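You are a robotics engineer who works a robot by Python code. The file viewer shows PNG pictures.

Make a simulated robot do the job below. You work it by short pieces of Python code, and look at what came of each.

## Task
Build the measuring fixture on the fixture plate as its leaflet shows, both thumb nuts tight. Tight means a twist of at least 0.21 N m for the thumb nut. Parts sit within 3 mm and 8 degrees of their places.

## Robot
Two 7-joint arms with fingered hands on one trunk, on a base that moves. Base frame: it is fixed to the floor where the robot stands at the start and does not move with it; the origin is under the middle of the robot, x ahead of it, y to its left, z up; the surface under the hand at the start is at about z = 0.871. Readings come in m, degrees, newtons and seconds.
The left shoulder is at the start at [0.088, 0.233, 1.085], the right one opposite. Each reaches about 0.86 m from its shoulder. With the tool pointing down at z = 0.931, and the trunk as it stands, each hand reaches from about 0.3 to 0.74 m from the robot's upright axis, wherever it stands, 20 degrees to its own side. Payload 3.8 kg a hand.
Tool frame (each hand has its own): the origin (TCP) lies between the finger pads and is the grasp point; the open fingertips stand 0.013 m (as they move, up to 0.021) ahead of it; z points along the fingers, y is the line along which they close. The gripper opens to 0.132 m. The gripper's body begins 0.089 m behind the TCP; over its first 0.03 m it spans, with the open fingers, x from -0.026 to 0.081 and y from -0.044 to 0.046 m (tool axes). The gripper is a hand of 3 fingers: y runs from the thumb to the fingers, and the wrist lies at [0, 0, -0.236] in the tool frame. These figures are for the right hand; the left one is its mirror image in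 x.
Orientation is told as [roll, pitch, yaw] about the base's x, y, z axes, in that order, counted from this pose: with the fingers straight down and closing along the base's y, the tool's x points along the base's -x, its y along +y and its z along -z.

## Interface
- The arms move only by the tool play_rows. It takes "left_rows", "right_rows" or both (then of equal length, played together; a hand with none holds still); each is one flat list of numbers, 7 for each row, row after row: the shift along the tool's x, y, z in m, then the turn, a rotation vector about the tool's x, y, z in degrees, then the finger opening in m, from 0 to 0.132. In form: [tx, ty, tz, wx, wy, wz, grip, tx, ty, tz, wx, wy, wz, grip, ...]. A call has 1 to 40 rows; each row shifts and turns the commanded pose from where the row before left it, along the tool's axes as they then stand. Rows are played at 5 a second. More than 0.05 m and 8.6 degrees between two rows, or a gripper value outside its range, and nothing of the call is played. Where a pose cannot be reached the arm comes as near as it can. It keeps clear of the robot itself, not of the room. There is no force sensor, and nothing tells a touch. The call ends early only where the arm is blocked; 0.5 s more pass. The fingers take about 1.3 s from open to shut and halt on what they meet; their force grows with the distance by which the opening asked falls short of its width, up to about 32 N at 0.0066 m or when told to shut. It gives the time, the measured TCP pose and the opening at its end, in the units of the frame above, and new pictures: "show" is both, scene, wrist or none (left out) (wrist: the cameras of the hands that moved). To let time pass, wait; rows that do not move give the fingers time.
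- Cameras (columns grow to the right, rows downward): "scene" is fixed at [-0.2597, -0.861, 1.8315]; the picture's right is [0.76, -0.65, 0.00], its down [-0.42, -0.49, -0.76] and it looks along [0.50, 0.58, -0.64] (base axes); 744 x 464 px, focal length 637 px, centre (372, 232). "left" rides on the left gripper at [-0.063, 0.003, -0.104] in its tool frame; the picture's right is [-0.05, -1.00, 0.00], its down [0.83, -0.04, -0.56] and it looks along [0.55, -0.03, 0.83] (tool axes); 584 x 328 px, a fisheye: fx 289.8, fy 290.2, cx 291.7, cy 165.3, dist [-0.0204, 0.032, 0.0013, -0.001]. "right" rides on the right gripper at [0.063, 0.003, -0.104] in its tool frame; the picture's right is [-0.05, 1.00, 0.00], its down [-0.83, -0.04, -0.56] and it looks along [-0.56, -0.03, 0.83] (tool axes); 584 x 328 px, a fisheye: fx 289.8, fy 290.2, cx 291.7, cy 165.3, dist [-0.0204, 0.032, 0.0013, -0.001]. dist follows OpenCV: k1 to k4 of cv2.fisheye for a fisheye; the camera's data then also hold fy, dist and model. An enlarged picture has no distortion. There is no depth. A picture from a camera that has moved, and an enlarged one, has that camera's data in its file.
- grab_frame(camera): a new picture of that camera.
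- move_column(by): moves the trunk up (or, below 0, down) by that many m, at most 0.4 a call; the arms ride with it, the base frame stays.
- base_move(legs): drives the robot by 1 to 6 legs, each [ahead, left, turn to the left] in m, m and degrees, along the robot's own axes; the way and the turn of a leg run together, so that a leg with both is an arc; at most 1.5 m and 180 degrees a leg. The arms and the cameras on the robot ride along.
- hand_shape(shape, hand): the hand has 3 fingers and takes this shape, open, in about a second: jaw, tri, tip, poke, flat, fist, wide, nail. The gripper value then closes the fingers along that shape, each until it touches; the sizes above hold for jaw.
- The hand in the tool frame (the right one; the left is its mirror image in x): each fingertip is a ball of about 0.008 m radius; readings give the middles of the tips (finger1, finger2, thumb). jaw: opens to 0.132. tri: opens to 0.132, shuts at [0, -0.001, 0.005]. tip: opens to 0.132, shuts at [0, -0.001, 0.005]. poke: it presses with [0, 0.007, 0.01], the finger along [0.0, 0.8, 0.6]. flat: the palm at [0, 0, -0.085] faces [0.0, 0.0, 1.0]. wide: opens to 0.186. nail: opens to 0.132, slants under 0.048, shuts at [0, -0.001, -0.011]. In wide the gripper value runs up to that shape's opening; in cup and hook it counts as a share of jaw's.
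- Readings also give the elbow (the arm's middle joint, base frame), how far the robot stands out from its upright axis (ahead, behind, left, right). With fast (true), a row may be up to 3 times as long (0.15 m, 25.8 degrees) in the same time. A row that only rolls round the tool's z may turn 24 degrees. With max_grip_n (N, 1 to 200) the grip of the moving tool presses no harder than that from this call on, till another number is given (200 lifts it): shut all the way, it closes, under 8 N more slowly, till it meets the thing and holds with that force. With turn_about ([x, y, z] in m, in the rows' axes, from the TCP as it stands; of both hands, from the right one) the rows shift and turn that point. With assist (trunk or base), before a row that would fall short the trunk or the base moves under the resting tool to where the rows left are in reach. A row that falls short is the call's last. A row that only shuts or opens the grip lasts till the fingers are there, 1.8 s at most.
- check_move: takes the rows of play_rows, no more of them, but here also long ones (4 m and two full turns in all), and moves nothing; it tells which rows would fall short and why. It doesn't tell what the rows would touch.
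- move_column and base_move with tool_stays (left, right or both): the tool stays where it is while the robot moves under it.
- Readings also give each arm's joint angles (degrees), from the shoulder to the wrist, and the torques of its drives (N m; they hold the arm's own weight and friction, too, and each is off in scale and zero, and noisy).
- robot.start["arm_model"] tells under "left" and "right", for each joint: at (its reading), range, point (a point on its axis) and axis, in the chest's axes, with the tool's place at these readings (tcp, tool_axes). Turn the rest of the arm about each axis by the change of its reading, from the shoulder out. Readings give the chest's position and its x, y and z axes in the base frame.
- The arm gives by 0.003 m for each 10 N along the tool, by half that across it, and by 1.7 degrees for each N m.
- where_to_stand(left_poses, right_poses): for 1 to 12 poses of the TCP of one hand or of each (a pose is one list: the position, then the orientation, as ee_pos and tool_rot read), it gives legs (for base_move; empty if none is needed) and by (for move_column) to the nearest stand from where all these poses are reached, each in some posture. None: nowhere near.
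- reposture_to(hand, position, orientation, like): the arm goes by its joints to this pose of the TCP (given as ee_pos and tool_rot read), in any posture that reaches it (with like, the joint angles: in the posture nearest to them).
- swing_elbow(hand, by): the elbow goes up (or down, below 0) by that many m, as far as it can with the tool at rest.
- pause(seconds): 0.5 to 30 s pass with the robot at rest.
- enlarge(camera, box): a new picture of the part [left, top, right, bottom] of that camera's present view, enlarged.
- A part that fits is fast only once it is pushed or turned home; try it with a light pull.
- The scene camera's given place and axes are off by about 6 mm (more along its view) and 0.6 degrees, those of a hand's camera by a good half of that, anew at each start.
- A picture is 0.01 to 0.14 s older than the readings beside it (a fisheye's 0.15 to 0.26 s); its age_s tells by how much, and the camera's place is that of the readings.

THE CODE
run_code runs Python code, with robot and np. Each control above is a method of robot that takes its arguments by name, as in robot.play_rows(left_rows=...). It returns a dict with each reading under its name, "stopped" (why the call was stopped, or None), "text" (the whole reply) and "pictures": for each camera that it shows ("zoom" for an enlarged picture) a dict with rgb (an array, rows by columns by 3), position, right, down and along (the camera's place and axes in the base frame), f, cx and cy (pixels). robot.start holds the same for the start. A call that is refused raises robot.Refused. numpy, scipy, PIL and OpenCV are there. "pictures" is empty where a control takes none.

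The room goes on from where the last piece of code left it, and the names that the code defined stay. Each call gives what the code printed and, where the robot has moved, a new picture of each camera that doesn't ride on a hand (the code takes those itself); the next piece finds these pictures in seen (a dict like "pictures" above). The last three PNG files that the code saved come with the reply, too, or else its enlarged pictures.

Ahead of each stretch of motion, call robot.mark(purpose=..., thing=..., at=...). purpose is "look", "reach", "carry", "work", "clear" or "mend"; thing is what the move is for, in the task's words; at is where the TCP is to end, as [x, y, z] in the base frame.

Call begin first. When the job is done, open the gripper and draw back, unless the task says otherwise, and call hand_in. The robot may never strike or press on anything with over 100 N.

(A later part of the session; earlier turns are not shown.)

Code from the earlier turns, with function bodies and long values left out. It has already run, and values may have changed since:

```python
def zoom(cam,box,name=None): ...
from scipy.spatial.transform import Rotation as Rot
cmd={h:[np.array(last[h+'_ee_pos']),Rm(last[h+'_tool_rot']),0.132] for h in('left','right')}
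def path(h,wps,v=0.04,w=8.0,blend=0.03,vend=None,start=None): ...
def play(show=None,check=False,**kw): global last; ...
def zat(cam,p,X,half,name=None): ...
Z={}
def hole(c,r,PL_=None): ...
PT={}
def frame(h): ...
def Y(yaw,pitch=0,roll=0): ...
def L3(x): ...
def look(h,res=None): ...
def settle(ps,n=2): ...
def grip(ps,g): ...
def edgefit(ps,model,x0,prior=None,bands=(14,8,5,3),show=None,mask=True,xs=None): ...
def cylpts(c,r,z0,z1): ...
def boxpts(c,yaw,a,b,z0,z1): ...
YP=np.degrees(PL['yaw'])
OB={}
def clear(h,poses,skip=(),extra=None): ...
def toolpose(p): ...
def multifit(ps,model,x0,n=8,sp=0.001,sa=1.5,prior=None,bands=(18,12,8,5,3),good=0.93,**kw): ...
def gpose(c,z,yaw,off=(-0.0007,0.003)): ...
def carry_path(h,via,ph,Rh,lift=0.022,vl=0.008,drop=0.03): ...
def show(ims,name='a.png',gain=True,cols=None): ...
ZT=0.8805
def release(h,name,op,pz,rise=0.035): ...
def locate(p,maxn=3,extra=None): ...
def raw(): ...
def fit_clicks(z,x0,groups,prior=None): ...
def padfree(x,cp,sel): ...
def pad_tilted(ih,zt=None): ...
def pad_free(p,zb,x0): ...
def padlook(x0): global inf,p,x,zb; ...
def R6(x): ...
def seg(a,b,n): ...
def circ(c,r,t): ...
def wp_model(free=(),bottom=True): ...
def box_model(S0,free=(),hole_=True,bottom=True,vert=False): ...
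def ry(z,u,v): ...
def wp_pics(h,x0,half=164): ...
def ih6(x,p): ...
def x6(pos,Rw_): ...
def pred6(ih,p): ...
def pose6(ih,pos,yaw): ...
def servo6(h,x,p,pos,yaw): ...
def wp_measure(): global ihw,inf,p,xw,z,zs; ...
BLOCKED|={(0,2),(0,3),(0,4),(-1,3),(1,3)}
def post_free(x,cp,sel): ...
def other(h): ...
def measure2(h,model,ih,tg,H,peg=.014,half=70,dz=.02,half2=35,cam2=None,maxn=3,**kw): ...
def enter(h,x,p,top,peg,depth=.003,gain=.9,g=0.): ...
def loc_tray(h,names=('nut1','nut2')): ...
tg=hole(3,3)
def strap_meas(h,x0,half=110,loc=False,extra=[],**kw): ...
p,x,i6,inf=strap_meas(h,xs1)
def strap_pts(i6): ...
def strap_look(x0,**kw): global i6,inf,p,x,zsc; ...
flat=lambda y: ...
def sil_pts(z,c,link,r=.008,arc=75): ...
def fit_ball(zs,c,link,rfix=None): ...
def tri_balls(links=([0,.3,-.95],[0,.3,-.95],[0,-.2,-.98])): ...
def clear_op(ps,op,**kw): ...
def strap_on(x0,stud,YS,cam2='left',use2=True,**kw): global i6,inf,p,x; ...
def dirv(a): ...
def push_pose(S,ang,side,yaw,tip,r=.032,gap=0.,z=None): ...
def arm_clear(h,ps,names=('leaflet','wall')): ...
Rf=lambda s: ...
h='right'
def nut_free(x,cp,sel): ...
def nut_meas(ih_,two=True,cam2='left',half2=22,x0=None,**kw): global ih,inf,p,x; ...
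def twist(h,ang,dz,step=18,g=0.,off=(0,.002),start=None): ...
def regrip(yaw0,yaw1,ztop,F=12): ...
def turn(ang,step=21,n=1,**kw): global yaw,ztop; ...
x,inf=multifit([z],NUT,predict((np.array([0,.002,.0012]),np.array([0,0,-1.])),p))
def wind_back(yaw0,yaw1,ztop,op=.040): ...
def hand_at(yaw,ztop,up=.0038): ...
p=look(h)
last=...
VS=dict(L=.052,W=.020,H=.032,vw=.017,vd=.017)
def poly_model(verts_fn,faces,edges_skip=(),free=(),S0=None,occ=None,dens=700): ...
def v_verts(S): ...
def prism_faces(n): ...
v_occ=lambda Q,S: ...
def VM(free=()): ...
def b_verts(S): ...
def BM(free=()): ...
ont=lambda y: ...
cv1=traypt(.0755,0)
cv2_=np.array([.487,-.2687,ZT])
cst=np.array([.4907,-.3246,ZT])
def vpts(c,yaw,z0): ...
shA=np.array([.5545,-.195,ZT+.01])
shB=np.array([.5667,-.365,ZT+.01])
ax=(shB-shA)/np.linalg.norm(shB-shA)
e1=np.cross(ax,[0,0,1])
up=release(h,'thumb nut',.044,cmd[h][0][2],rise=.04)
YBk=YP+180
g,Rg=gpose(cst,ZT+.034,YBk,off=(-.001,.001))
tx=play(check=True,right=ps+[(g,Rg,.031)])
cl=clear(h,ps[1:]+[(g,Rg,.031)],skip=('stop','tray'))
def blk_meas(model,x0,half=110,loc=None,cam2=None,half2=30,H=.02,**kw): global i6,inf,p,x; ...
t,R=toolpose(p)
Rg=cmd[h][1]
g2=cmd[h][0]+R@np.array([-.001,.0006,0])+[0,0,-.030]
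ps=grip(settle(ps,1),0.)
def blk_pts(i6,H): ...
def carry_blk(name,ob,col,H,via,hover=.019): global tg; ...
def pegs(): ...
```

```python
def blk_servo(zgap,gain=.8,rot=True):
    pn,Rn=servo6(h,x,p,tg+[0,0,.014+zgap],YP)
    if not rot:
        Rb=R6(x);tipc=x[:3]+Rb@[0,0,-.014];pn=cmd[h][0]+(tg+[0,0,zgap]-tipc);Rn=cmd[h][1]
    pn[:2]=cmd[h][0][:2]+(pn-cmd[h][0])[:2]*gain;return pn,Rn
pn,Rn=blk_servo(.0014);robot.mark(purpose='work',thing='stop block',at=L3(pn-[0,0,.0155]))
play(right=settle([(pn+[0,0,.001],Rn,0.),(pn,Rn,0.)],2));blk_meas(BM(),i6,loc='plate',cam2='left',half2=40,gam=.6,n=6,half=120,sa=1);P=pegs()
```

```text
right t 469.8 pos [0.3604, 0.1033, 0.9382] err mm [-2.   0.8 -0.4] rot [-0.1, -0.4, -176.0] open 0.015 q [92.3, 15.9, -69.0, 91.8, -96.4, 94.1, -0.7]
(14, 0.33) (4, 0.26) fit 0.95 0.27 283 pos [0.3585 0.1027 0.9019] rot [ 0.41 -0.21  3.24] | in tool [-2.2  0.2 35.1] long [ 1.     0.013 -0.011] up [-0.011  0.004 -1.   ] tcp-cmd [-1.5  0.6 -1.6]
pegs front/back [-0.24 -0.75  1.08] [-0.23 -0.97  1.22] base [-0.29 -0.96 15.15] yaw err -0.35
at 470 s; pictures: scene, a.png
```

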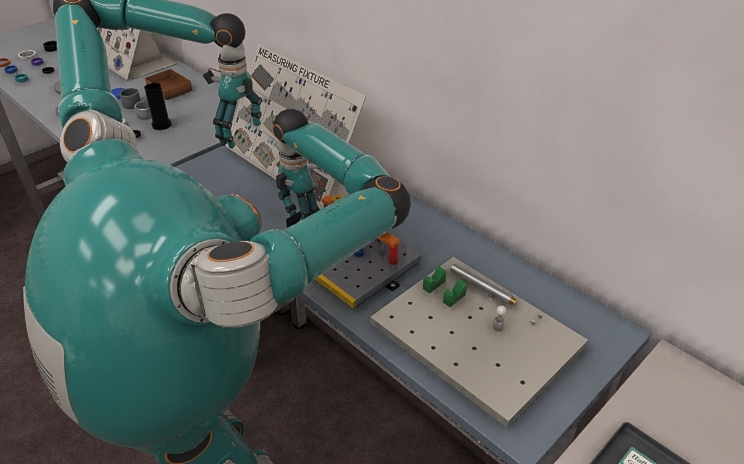

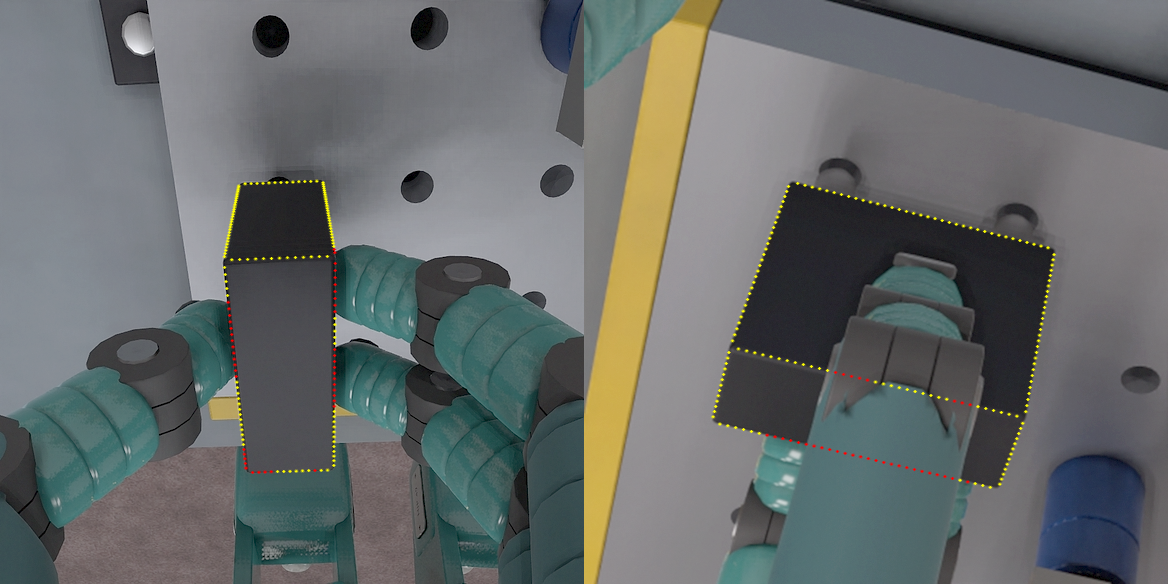

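```python
def blk_insert(model,**kw):
    pn,Rn=blk_servo(0,gain=.7,rot=False);c=np.r_[pn[:2],cmd[h][0][2]]
    play(right=settle([(c,Rn,0.),(pn,Rn,0.),(pn-[0,0,.0035],Rn,0.)],2));blk_meas(model,i6,**kw);P=pegs()
    rem=x[2]-tg[2]
    if rem<.012 and inf['inl']>.7:
        c=cmd[h][0]+np.r_[(tg-x[:3])[:2]*.5,0];play(right=settle([(c-[0,0,d],Rn,0.) for d in(.003,.007,rem,rem+.002)],2));blk_meas(model,i6,**kw);P=pegs()
blk_insert(BM(),loc='plate',cam2='left',half2=40,gam=.6,n=6,half=120,sa=1)
```

```text
right t 470.9 pos [0.3612, 0.1034, 0.9333] err mm [-1.4  0.3 -0.7] rot [0.0, -0.4, -176.0] open 0.015 q [92.0, 15.5, -69.5, 91.4, -96.9, 93.6, -0.8]
(16, 0.24) (4, 0.26) fit 0.99 0.26 281 pos [0.3589 0.104  0.8968] rot [ 0.01 -0.21  3.39] | in tool [-2.1  0.5 35. ] long [ 1.     0.01  -0.013] up [-0.013 -0.003 -1.   ] tcp-cmd [-1.3  1.4 -2.2]
pegs front/back [ 0.17  0.32 -3.99] [ 0.18  0.2  -3.86] base [ 0.12  0.26 10.08] yaw err -0.19
right t 472.2 pos [0.3607, 0.1035, 0.9233] err mm [-1.8  0.6  1.4] rot [-0.1, -0.4, -176.1] open 0.015 q [91.1, 15.3, -70.2, 91.2, -97.7, 92.8, -1.0]
(16, 0.31) (4, 0.28) fit 0.96 0.33 293 pos [0.3586 0.104  0.8876] rot [0.33 0.08 3.18] | in tool [-2.2  0.4 34.4] long [ 1.     0.014 -0.006] up [-0.006  0.003 -1.   ] tcp-cmd [-1.5  1.5  0. ]
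pegs front/back [ -0.27   0.54 -13.13] [ -0.25   0.28 -13.17] base [-0.24  0.33  0.85] yaw err -0.41
at 472 s; pictures: scene, a.png
```

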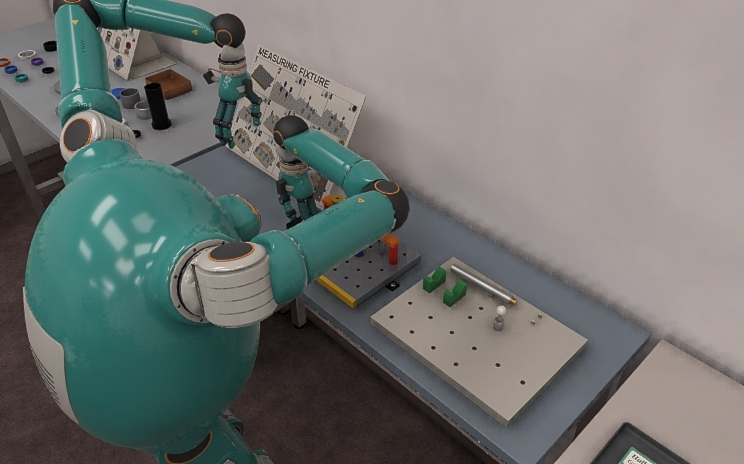

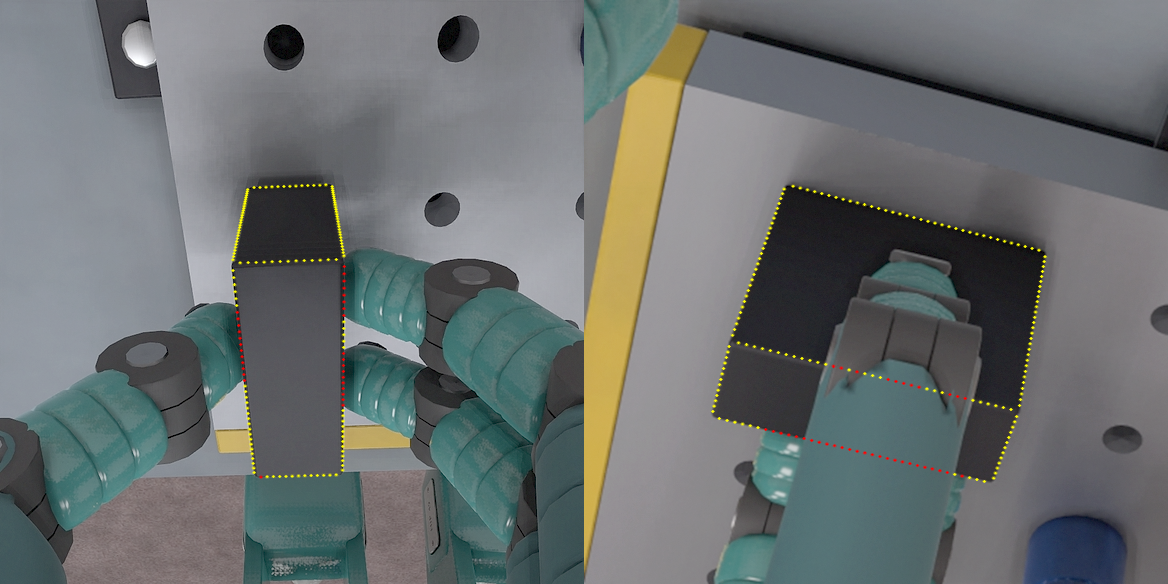

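```python
OB['stop']=boxpts(tg,YP,.052,.02,tg[2],tg[2]+.043);BLOCKED|={(-3,0),(-3,1)}
def reach_v(name_prev,c,ob,via):
    global g,Rg
    up=release(h,name_prev,.032,cmd[h][0][2]+.002,rise=.045)
    g,Rg=gpose(c,ZT+.0215,YBk,off=(-.007,.001))
    ps=path(h,[up]+[(v,Rg,None) for v in via]+[(g+[0,0,.065],Rg,.031),(g+[0,0,.03],Rg,.031,.02)])
    tx=play(check=True,right=ps+[(g,Rg,.031)]);cl=clear(h,ps[1:]+[(g,Rg,.031)],skip=(ob,'tray'));print(len(ps),cl,tx[:60]);assert tx.startswith('every') and cl[0]>2
    robot.mark(purpose='reach',thing='V-block',at=L3(g));play(right=settle(ps,2))
    blk_meas(VM(),np.r_[c,0,0,np.radians(YP)],prior=flat,n=8,sp=.0015)
reach_v('stop block',cv2_,'v2',[np.array([.372,-.02,.995]),np.array([.41,-.17,.995])])
```

```text
right t 473.5 pos [0.3606, 0.1035, 0.9233] err mm [-1.9  0.6 -0.6] rot [-0.1, -0.4, -176.0] open 0.031 q [91.2, 15.4, -70.3, 91.3, -97.7, 92.8, -0.9]
15 (5.9, 'v1', 14) every row is in reach
right fingertips at the last pose, as 
right t 477.0 pos [0.4951, -0.2671, 0.9323] err mm [1.2 0.2 0.3] rot [0.2, -0.1, -176.1] open 0.031 q [74.2, 63.2, -59.4, 93.8, -94.0, 91.4, -48.3]
None None fit 0.78 0.4 206 pos [ 0.4865 -0.2674  0.8795] rot [0.05 0.04 3.62] | in tool [-9.2  0.7 50.9] long [ 1.     0.006 -0.   ] up [-0.     0.005 -1.   ] tcp-cmd [ 1.8  1.4 -1.6]
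at 477 s; pictures: scene, a.png
```

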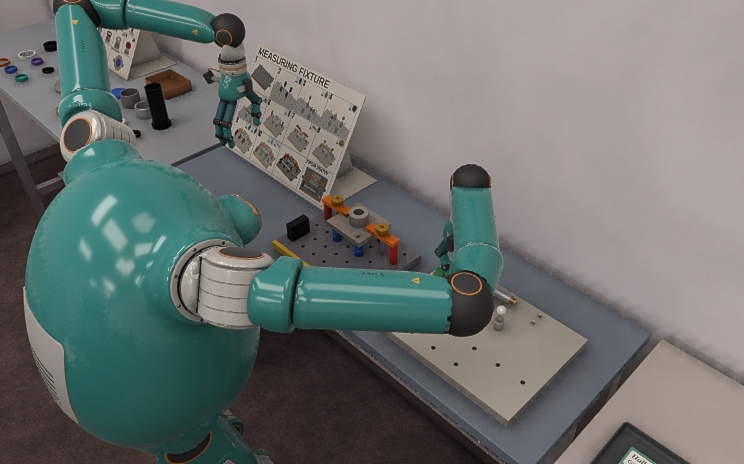

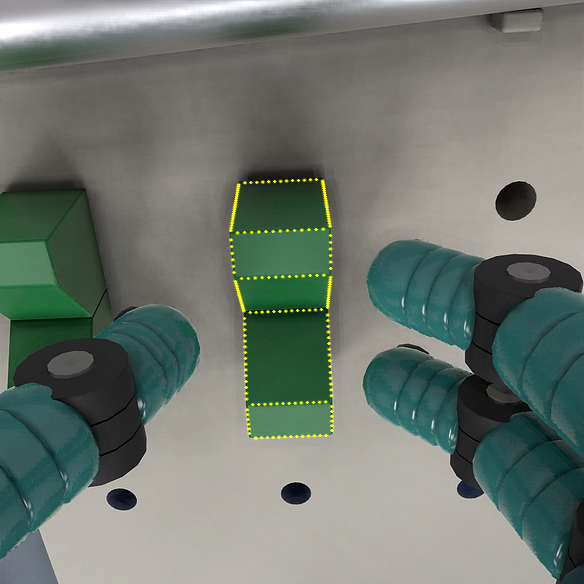

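```python
fr=['H','vw','vd','W'];xx,i2=edgefit(inf['z'],VM(fr),np.r_[x,[VS[k] for k in fr]],prior=flat,bands=(5,3));print(np.round(xx[6:]*1e3,2),i2['inl'],i2['med'],np.round((xx[:3]-x[:3])*1e3,2))
if i2['inl']>.88: VS.update(dict(zip(fr,xx[6:])));x=xx[:6];i6=ih6(x,p)
def grab_v():
    t,R=toolpose(p);Rg=cmd[h][1];g2=cmd[h][0]+R@(i6[0]-[-.0072,.0008,.0213])
    ps=path(h,[(g2+[0,0,.016],Rg,.030,.014),(g2,Rg,.030,.010)]);ps=grip(settle(ps,1),0.);play(right=settle(ps,2),max_grip_n=15)
    blk_meas(VM(),x,n=8,half=110);print(last['right_fingertips'])
grab_v()
```

```text
[31.76 16.55 16.38 19.91] 0.99 0.23 [-0.31 -0.   -0.58]
right t 479.4 pos [0.4917, -0.266, 0.9009] err mm [ 0.1  1.4 -0.9] rot [0.2, -0.1, -176.1] open 0.0158 q [71.3, 62.4, -60.6, 94.1, -96.4, 88.4, -48.1]
None None fit 0.88 0.17 164 pos [ 0.4875 -0.2662  0.8818] rot [-0.22 -0.93  3.56] | in tool [-4.5  0.1 18.3] long [ 1.     0.006 -0.018] up [-0.018 -0.    -1.   ] tcp-cmd [ 0.5  1.7 -1.7]
[[0.0124, 0.0155, 0.0047], [-0.0115, 0.015, 0.005], [-0.0008, -0.016, 0.0038]]
at 479 s; pictures: scene, a.png
```

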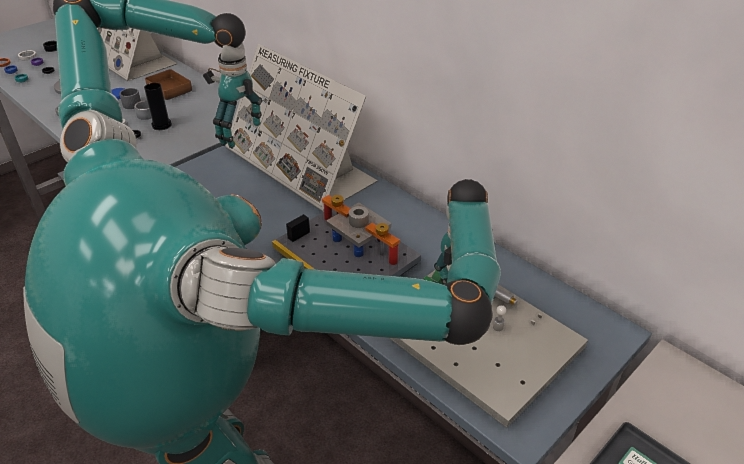

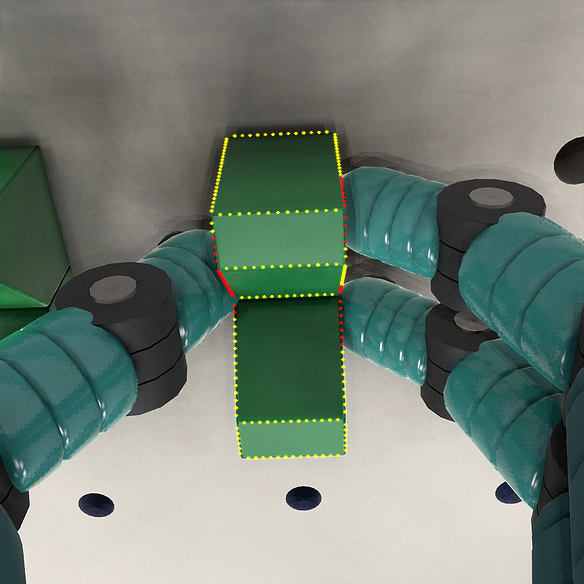

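```python
carry_blk('V-block','v2',-1,.032,[np.array([.44,-.23,.98]),np.array([.38,-.11,.985])])
kwv=dict(loc='plate',cam2='left',half2=35,n=8,half=110,sa=1.5);blk_meas(VM(),i6,**kwv);P=pegs()
```

```text
16 (12.2, 'wp', 12) (9.2, 'stop', 0) every row is in reach
right fingertips at the last pose, as now bent (base frame): [[0.38, 0.017, 0.897], [0.356, 0.017, 0.897], [0.366, 0.048, 0.898]]
right t 483.1 pos [0.3679, 0.0309, 0.9236] err mm [-0.1 -1.2 -0.4] rot [0.2, -0.5, -176.1] open 0.0156 q [86.3, 26.7, -68.1, 102.5, -97.9, 94.9, -2.3]
(5, 0.34) (36, 0.3) fit 0.91 0.36 306 pos [0.363  0.0315 0.9039] rot [-0.06 -0.35  3.21] | in tool [-4.7  0.1 18.5] long [ 1.     0.012 -0.018] up [-0.018  0.003 -1.   ] tcp-cmd [-0.1 -0.1 -1.6]
pegs front/back [-0.27 -0.09  3.04] [-0.26 -0.32  3.26] base [-0.35 -0.19 17.15] yaw err -0.37
at 483 s; pictures: scene, a.png
```

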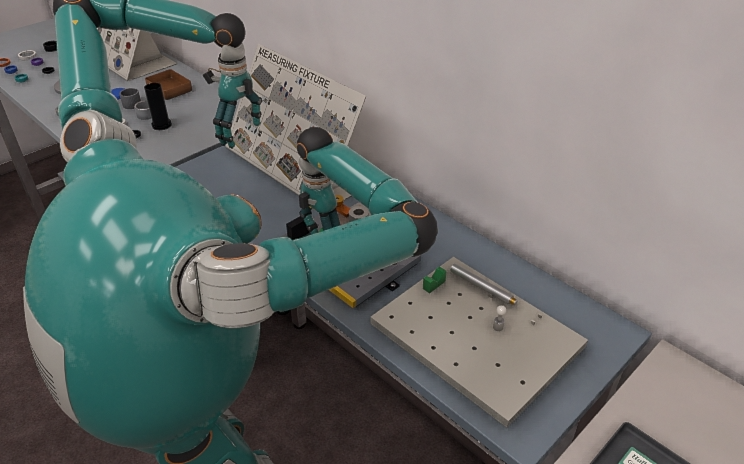

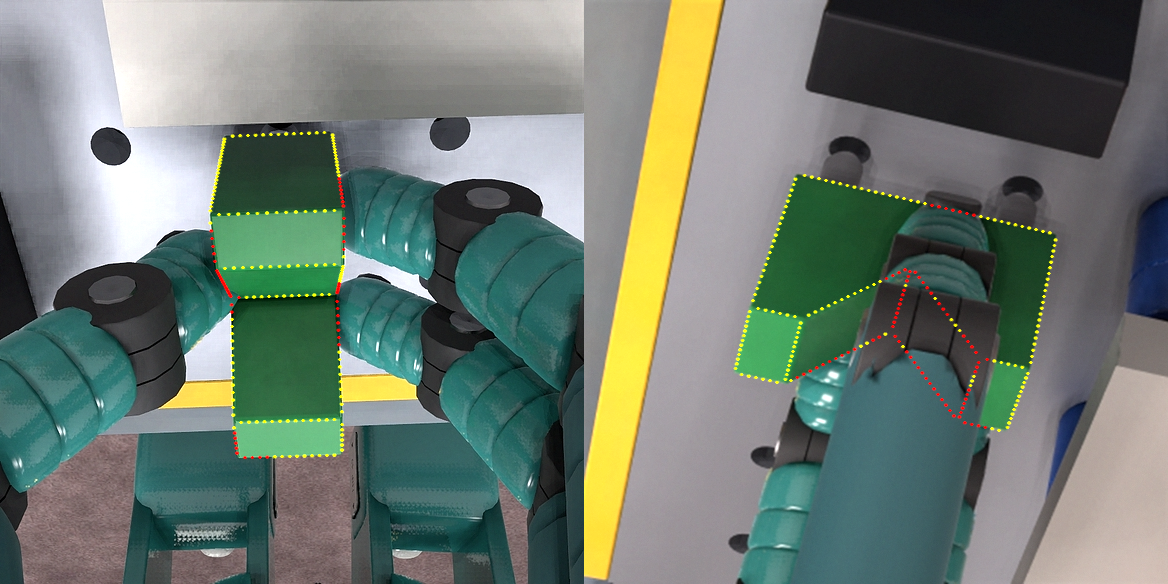

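```python
robot.mark(purpose='work',thing='V-block',at=L3(cmd[h][0]-[0,0,.0175]));blk_insert(VM(),**kwv)
```

```text
right t 484.2 pos [0.3677, 0.0328, 0.9196] err mm [-0.5  0.6  2.3] rot [0.1, -0.5, -176.1] open 0.016 q [85.9, 26.4, -68.4, 102.1, -98.4, 94.5, -2.4]
(6, 0.35) (6, 0.34) fit 0.87 0.4 303 pos [0.3632 0.033  0.9009] rot [ 1.12 -0.02  3.22] | in tool [-4.6  0.1 17.8] long [ 1.     0.013 -0.013] up [-0.013  0.021 -1.   ] tcp-cmd [-0.2  1.2  1.3]
pegs front/back [-0.14  1.71  0.16] [-0.12  1.48  0.22] base [-0.14  1.33 14.19] yaw err -0.36
at 484 s; pictures: scene, a.png
```

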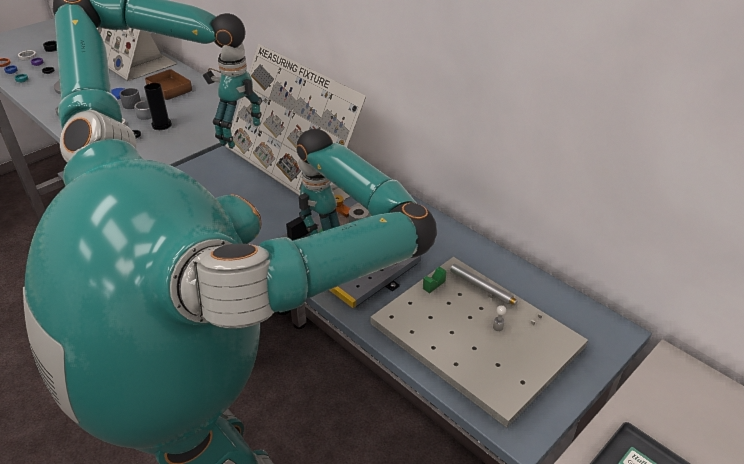

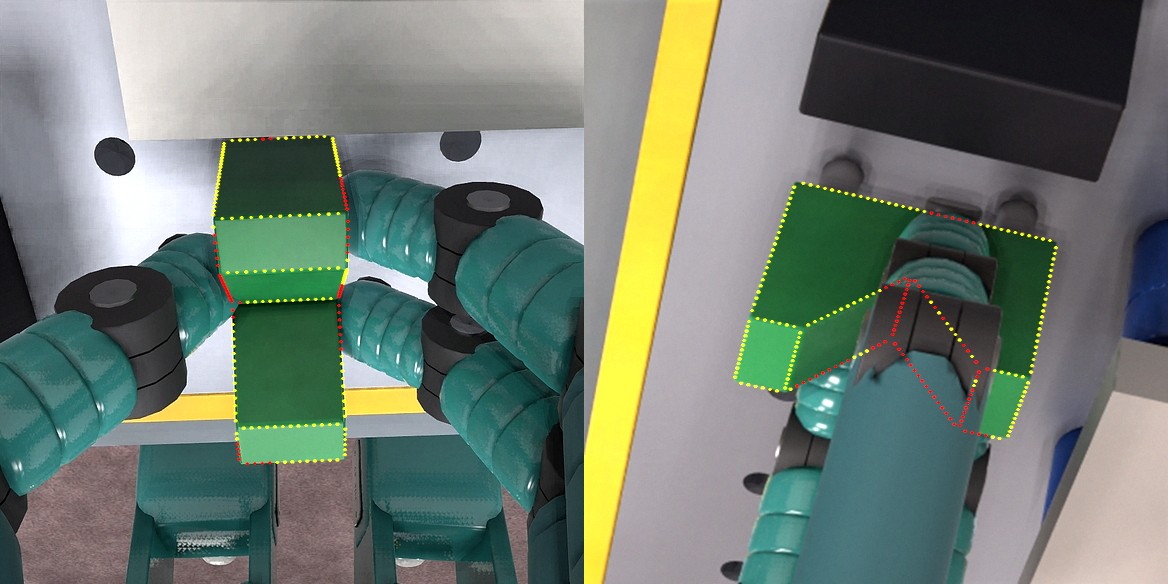

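```python
c=cmd[h][0].copy();Rr=cmd[h][1]
play(right=settle([(c+[0,0,.0022],Rr,0.),(c+[0,-.0008,.0022],Rr,0.),(c+[0,-.0014,.0018],Rr,0.),(c+[0,-.0014,0],Rr,0.)],2));blk_meas(VM(),i6,**kwv);P=pegs()
def blk_home(model,**kw):
    rem=x[2]-tg[2]
    if rem<.0125 and inf['inl']>.7:
        c=cmd[h][0]+np.r_[(tg-x[:3])[:2]*.5,0];play(right=settle([(c-[0,0,d],cmd[h][1],0.) for d in(.003,.007,rem,rem+.0015)],2));blk_meas(model,i6,**kw);P=pegs()
blk_home(VM(),**kwv)
```

```text
right t 485.5 pos [0.367, 0.0311, 0.916] err mm [-1.2  0.3 -1.3] rot [0.2, -0.5, -176.1] open 0.0163 q [85.7, 26.6, -68.6, 102.5, -98.7, 94.4, -2.3]
(5, 0.59) (36, 0.26) fit 0.8 0.41 306 pos [0.3628 0.0312 0.8985] rot [ 0.93 -0.53  3.06] | in tool [-4.5  0.2 17.8] long [ 1.     0.015 -0.021] up [-0.021  0.019 -1.   ] tcp-cmd [-0.7  0.9 -1.1]
pegs front/back [-0.39 -0.12 -2.45] [-0.37 -0.45 -2.09] base [-0.51 -0.51 11.73] yaw err -0.53
right t 486.8 pos [0.3679, 0.0325, 0.9059] err mm [-0.5  1.4  1.8] rot [0.2, -0.5, -176.1] open 0.0164 q [84.9, 26.2, -69.5, 101.8, -99.7, 93.5, -2.8]
(3, 0.57) (8, 0.26) fit 0.82 0.42 285 pos [0.3636 0.0318 0.887 ] rot [ 0.28 -0.19  3.09] | in tool [-4.5  0.3 17.7] long [ 1.     0.014 -0.015] up [-0.015  0.008 -1.   ] tcp-cmd [-0.2  1.3  0.6]
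pegs front/back [  0.29   0.35 -13.78] [  0.3    0.04 -13.65] base [0.25 0.13 0.28] yaw err -0.5
at 487 s; pictures: scene, a.png
```

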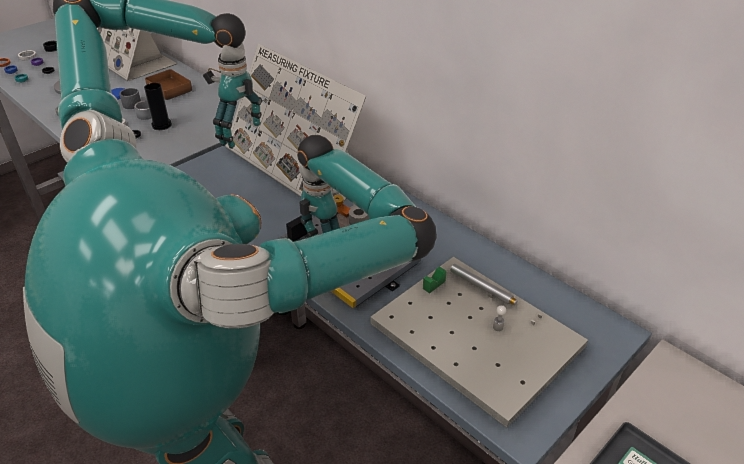

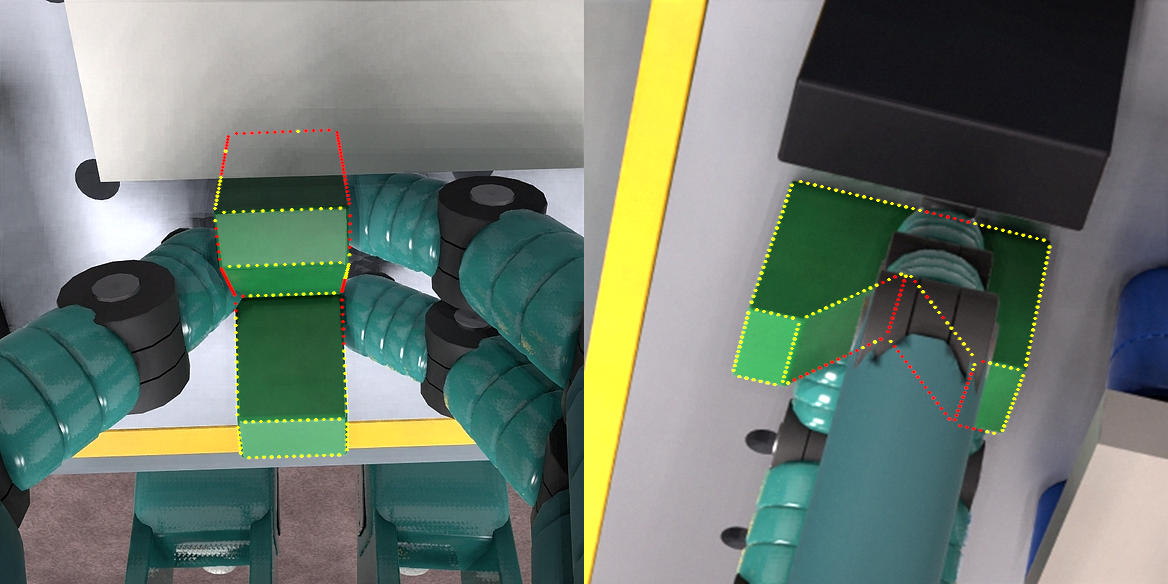

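```python
import inspect
OB['v2']=vpts(tg,YP,tg[2]);BLOCKED|={(-1,0),(-1,1)}
tgV1=tg.copy()
reach_v('V-block',cv1,'v1',[(0.375,-0.05,0.985),(0.42,-0.17,0.99)])
```

```text
right t 488.1 pos [0.3693, 0.0317, 0.9048] err mm [ 0.9  0.6 -1.3] rot [0.2, -0.5, -176.1] open 0.0317 q [84.8, 26.3, -69.6, 101.8, -99.8, 93.4, -2.9]
13 (14.2, 'wp', 0) every row is in reach
right fingertips at the last pose, as 
right t 491.2 pos [0.4909, -0.2118, 0.9323] err mm [ 0.6 -0.4  0.3] rot [0.2, 0.1, -176.1] open 0.0316 q [76.4, 57.2, -60.3, 95.5, -95.4, 92.8, -40.7]
None None fit 0.99 0.24 210 pos [ 0.4824 -0.2123  0.8792] rot [0.04 0.06 3.63] | in tool [-7.1 -0.1 51. ] long [1.    0.005 0.001] up [ 0.001  0.007 -1.   ] tcp-cmd [-0.8 -0.2 -1.7]
at 491 s; pictures: scene, a.png
```

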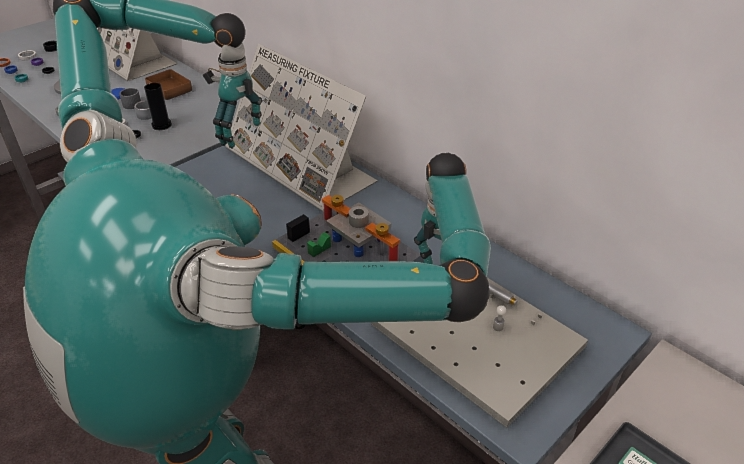

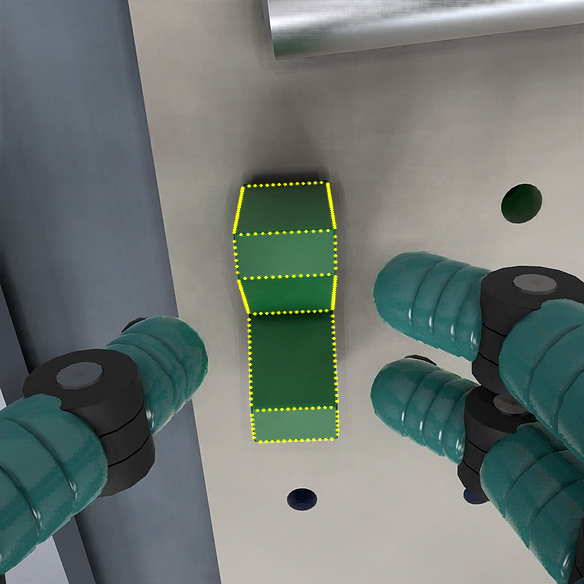

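```python
pV2hover=p
grab_v()
```

```text
right t 493.7 pos [0.4878, -0.2108, 0.9031] err mm [-2.5 -0.1  0.8] rot [0.3, 0.1, -176.1] open 0.0161 q [74.1, 56.1, -61.7, 95.0, -97.8, 90.1, -40.8]
None None fit 0.97 0.32 186 pos [ 0.4831 -0.2102  0.8816] rot [-0.12 -0.47  3.59] | in tool [-6.4  0.3 20.8] long [ 1.     0.004 -0.007] up [-0.007  0.004 -1.   ] tcp-cmd [-0.9  1.3  0.1]
[[0.0122, 0.0152, 0.0057], [-0.0113, 0.0155, 0.0056], [0.0003, -0.0161, 0.0046]]
at 494 s; pictures: scene, a.png
```

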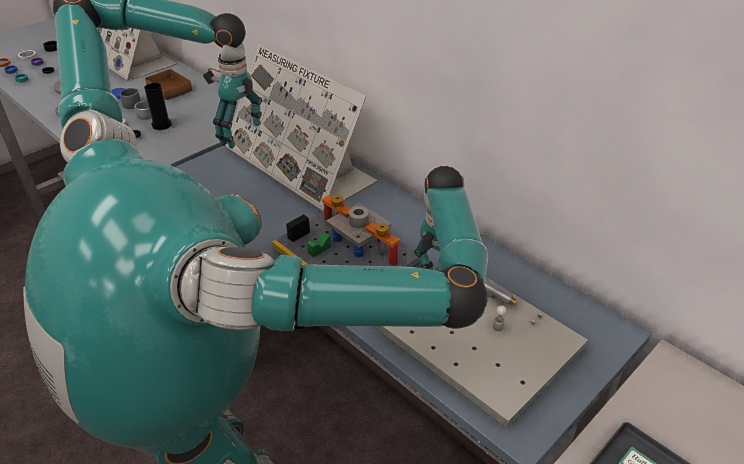

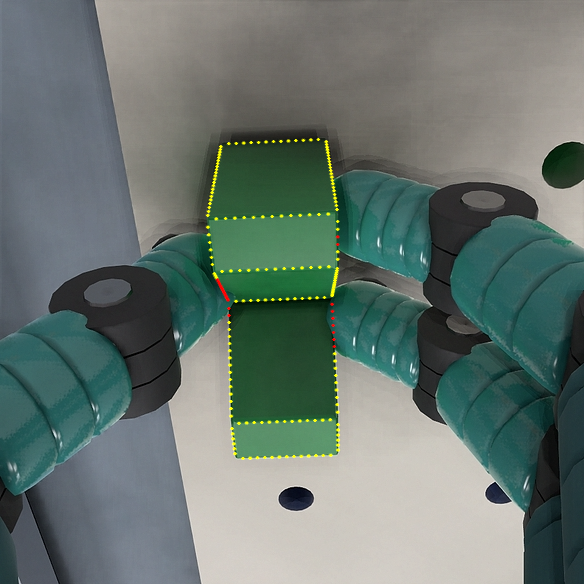

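```python
carry_blk('V-block','v1',1,.032,[(0.43,-0.17,0.975),(0.378,-0.075,0.972)],hover=.0175)
blk_meas(VM(),i6,**kwv);P=pegs()
```

```text
13 (12.8, 'wp', 8) (17.7, 'wp', 0) every row is in reach
right fingertips at the last pose, as now bent (base frame): [[0.387, -0.055, 0.9], [0.363, -0.055, 0.9], [0.373, -0.024, 0.901]]
right t 496.9 pos [0.3734, -0.0398, 0.9251] err mm [-0.8 -0.3  0.1] rot [0.2, -0.3, -176.2] open 0.0164 q [81.5, 38.3, -65.4, 111.5, -97.7, 95.7, -5.9]
(5, 0.49) (42, 0.33) fit 0.91 0.35 319 pos [ 0.367  -0.0408  0.9034] rot [ 1.08 -0.82  3.51] | in tool [-5.9  0.2 20.6] long [ 1.     0.007 -0.023] up [-0.024  0.024 -0.999] tcp-cmd [-1.2 -0.6 -1.1]
pegs front/back [-0.58 -0.17  2.4 ] [-0.58 -0.23  2.96] base [-0.78 -0.46 16.67] yaw err -0.08
at 497 s; pictures: scene, a.png
```

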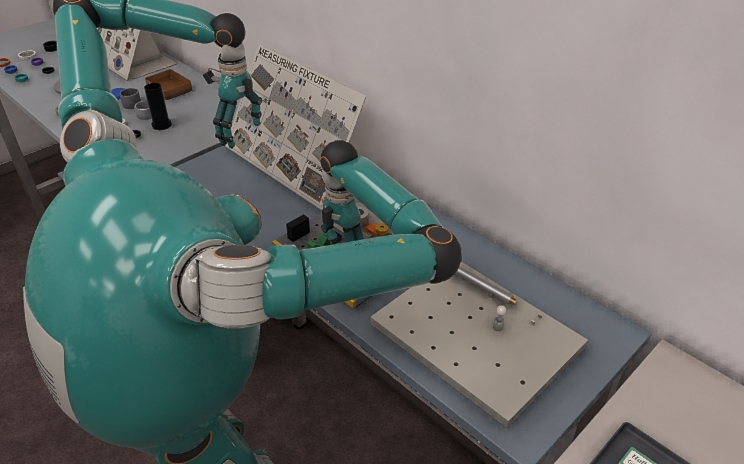

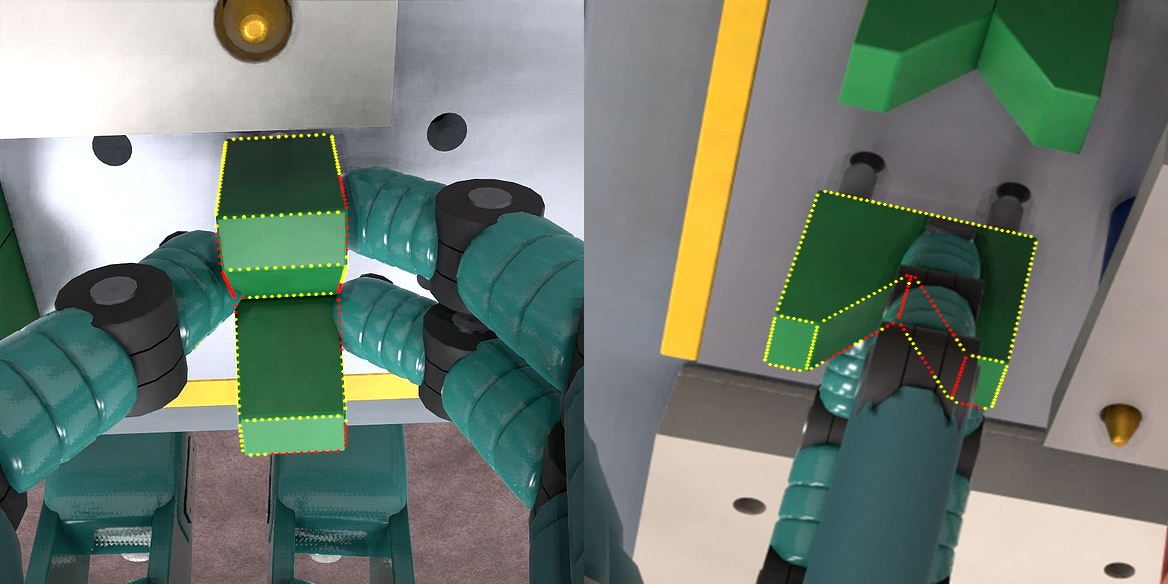

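```python
robot.mark(purpose='work',thing='V-block',at=L3(cmd[h][0]-[0,0,x[2]-tg[2]]))
pn,Rn=blk_servo(.0011,gain=.85)
print(np.round((pn-cmd[h][0])*1e3,2))
play(right=settle([(pn,Rn,0.)],2));blk_meas(VM(),i6,**kwv);P=pegs()
```

```text
[ 0.91  0.73 -1.68]
right t 497.6 pos [0.3742, -0.0389, 0.9237] err mm [-1.  -0.1  0.4] rot [1.4, -1.1, -176.3] open 0.0164 q [82.0, 37.2, -65.9, 110.0, -97.2, 96.6, -6.0]
(4, 0.61) (36, 0.27) fit 0.82 0.61 326 pos [ 0.3672 -0.0406  0.9011] rot [0.1  0.22 3.45] | in tool [-6.3  0.1 20.7] long [ 1.     0.007 -0.018] up [-0.018  0.027 -0.999] tcp-cmd [-1.3 -0.8 -1.7]
pegs front/back [-0.69 -0.21  0.42] [-0.69 -0.29  0.29] base [-0.64 -0.27 14.36] yaw err -0.14
at 498 s; pictures: scene, a.png
```

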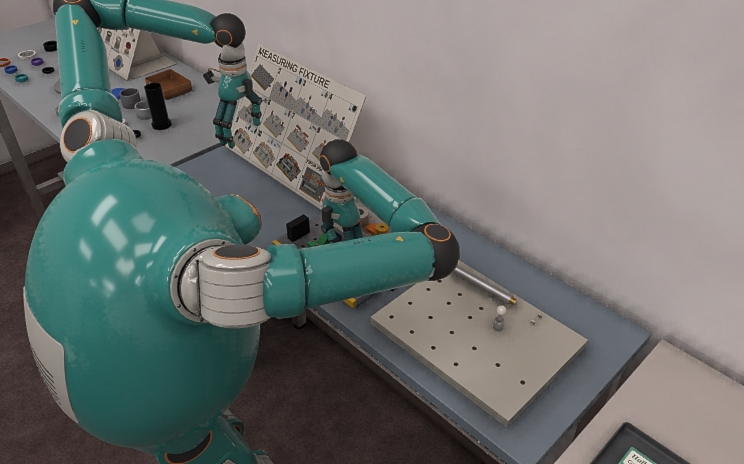

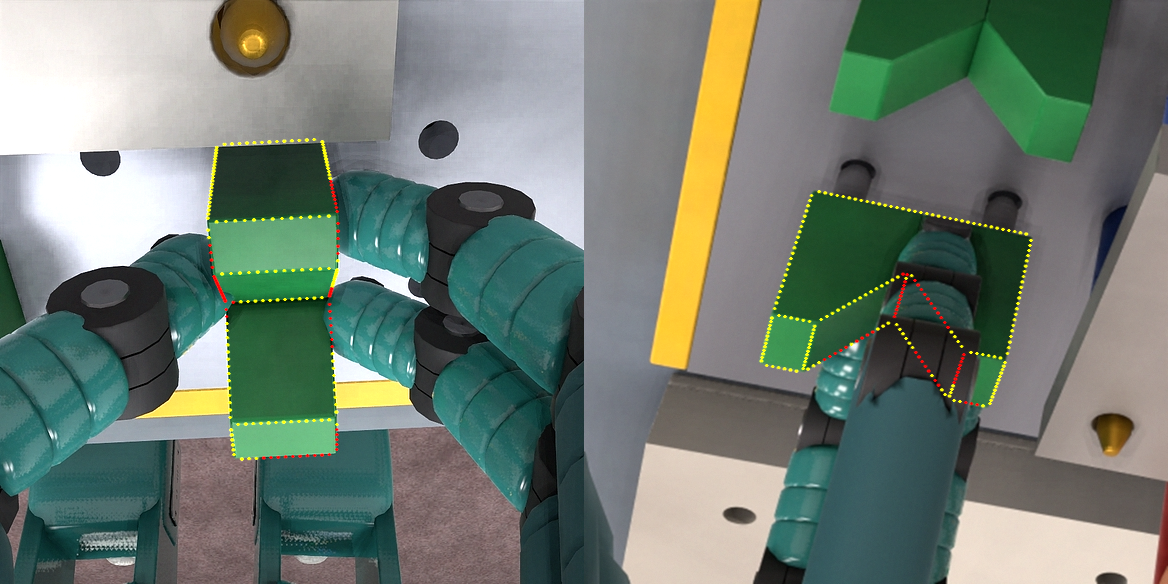

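```python
blk_insert(VM(),**kwv)
```

```text
right t 498.7 pos [0.3742, -0.0381, 0.9201] err mm [-1.4  0.5  0.6] rot [1.4, -1.1, -176.2] open 0.0164 q [81.7, 37.1, -66.2, 109.7, -97.7, 96.3, -6.4]
(4, 0.29) (6, 0.31) fit 0.88 0.35 299 pos [ 0.3681 -0.0403  0.8975] rot [-0.43  0.17  3.57] | in tool [-5.9  0.4 20.5] long [ 1.     0.006 -0.018] up [-0.018  0.017 -1.   ] tcp-cmd [-1.2 -0.4 -1.6]
pegs front/back [ 0.28 -0.05 -3.14] [ 0.28 -0.06 -3.26] base [ 0.32  0.05 10.8 ] yaw err -0.01
right t 500.0 pos [0.374, -0.0393, 0.9076] err mm [-1.5 -0.6  0.9] rot [1.4, -1.0, -176.2] open 0.0165 q [80.8, 36.8, -67.1, 109.3, -99.0, 95.4, -6.7]
(3, 0.39) (7, 0.32) fit 0.88 0.28 291 pos [ 0.3681 -0.0401  0.8868] rot [-0.15  0.01  3.57] | in tool [-6.1  0.4 20.1] long [ 1.     0.006 -0.021] up [-0.022  0.022 -1.   ] tcp-cmd [-0.9 -0.1  0.1]
pegs front/back [  0.26   0.25 -13.87] [  0.26   0.24 -13.88] base [0.27 0.28 0.12] yaw err -0.01
at 500 s; pictures: scene, a.png
```

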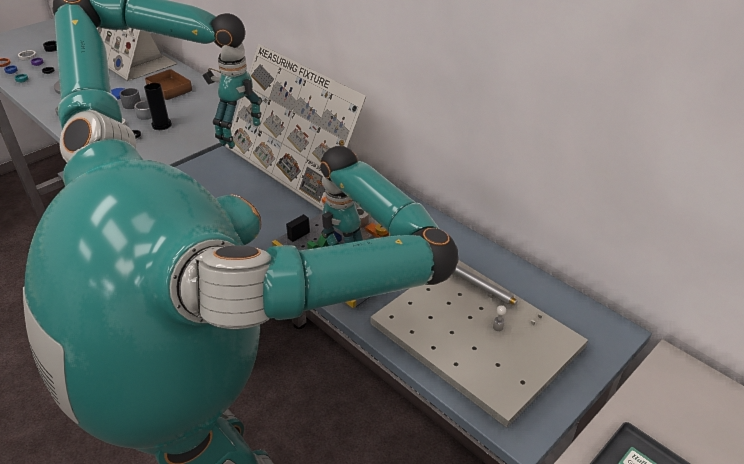

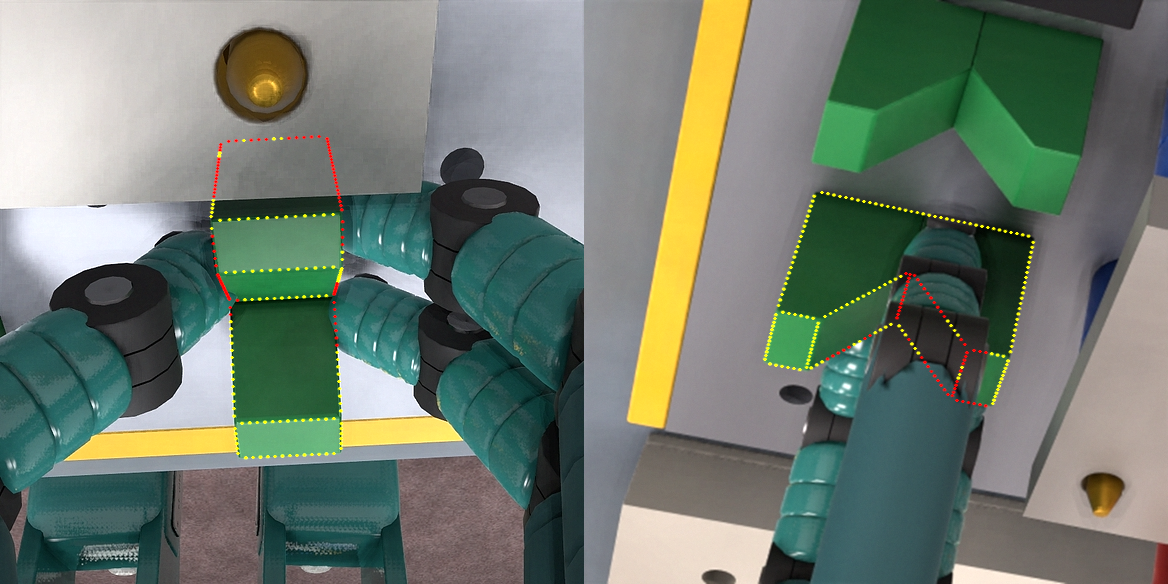

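```python
OB['v1']=vpts(tg,YP,tg[2]);BLOCKED|={(1,0),(1,1)};tgV2=tg.copy()
print(list(Z.keys()))
```

```text
['L0_plate', 'L0_l', 'L0_r', 'L0_c', 'L0_f', 'L0_tray', 'L0_strap', 'R0_a', 'R0_b', 'R0_c', 'R0_d', 'R0_e', 'R0_p', 'R0_s', 'L0_strap2', 'L0_strap3', 'L1_plate', 'L1_plate2', 'L1_wp', 'S_plate', 'S_tray1', 'S_tray2', 'S_tray3', 'S_wp', 'R0_p2', 'R0_tip0', 'R0_tip1', 'R0_tip2', 'R1_r1', 'R1_r2', 'R1_pl', 'R1_pl2', 'R1_pin', 'R1_strap', 'S_plate2', 'L2_plate', 'L2_plate2', 'L2_wp', 'R2', 'R3', 'R3h', 'R3_r2', 'R3_pl', 'R3_pl2', 'R4_thr1', 'R4_thr2', 'R4_thr3', 'R4_pad1', 'R4_pad2', 'R4_pin2', 'R4_nut1', 'R4_nut2', 'R4_post1', 'R4_ball', 'S3_plate', 'S3_sl', 'S3_sr', 'L3_sr', 'L3_pins', 'S4_v', 'S4_sh']
at 500 s; pictures: none, as the robot has not moved
```

```python
ps_=frame('scene')
zb=zat('scene',ps_,np.r_[PT['ball'][:2],0.91],25);Z['S5_ball']=zb
zs_=zat('scene',ps_,np.array([0.56,-0.30,0.89]),55);Z['S5_sh']=zs_
zl=zoom('scene',[285,120,365,200])
show([zb,Z['R4_ball'],zs_],'a.png')
show([zl,Z['S4_v'],Z['S4_sh']],'b.png',cols=2)
print(PT['ball'], zb['rgb'].shape)
```

```text
[ 0.4931 -0.3811  0.9311] (464, 744, 3)
at 500 s; pictures: b.png
```

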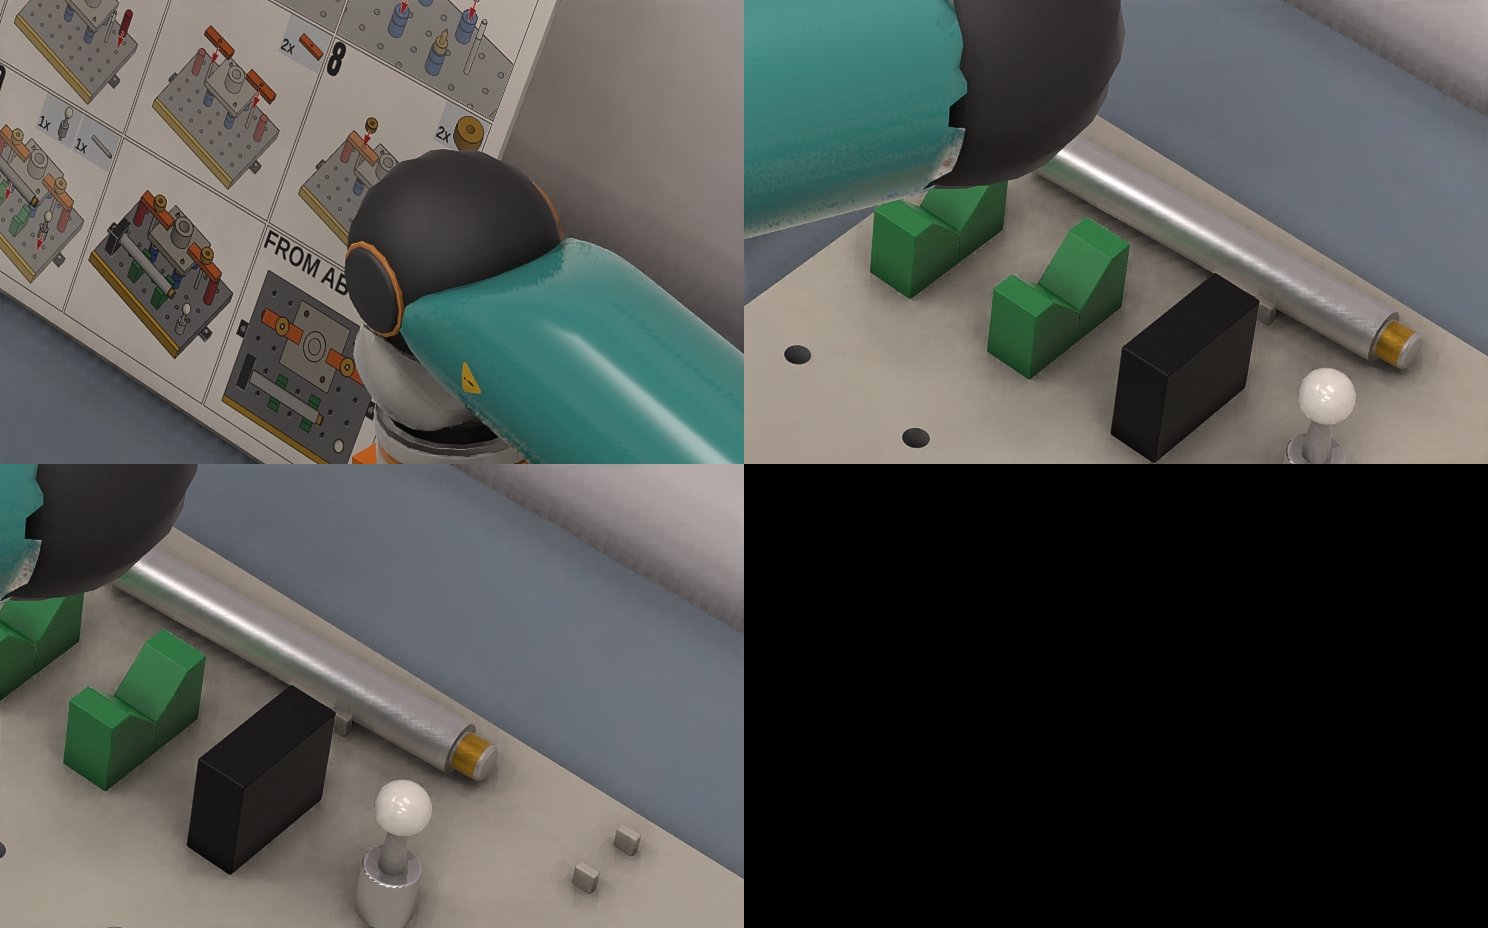

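```python
show([zb,Z['R4_ball'],zs_,Z['S_tray3']],'a.png',cols=2)
```

```text
at 500 s; pictures: a.png
```

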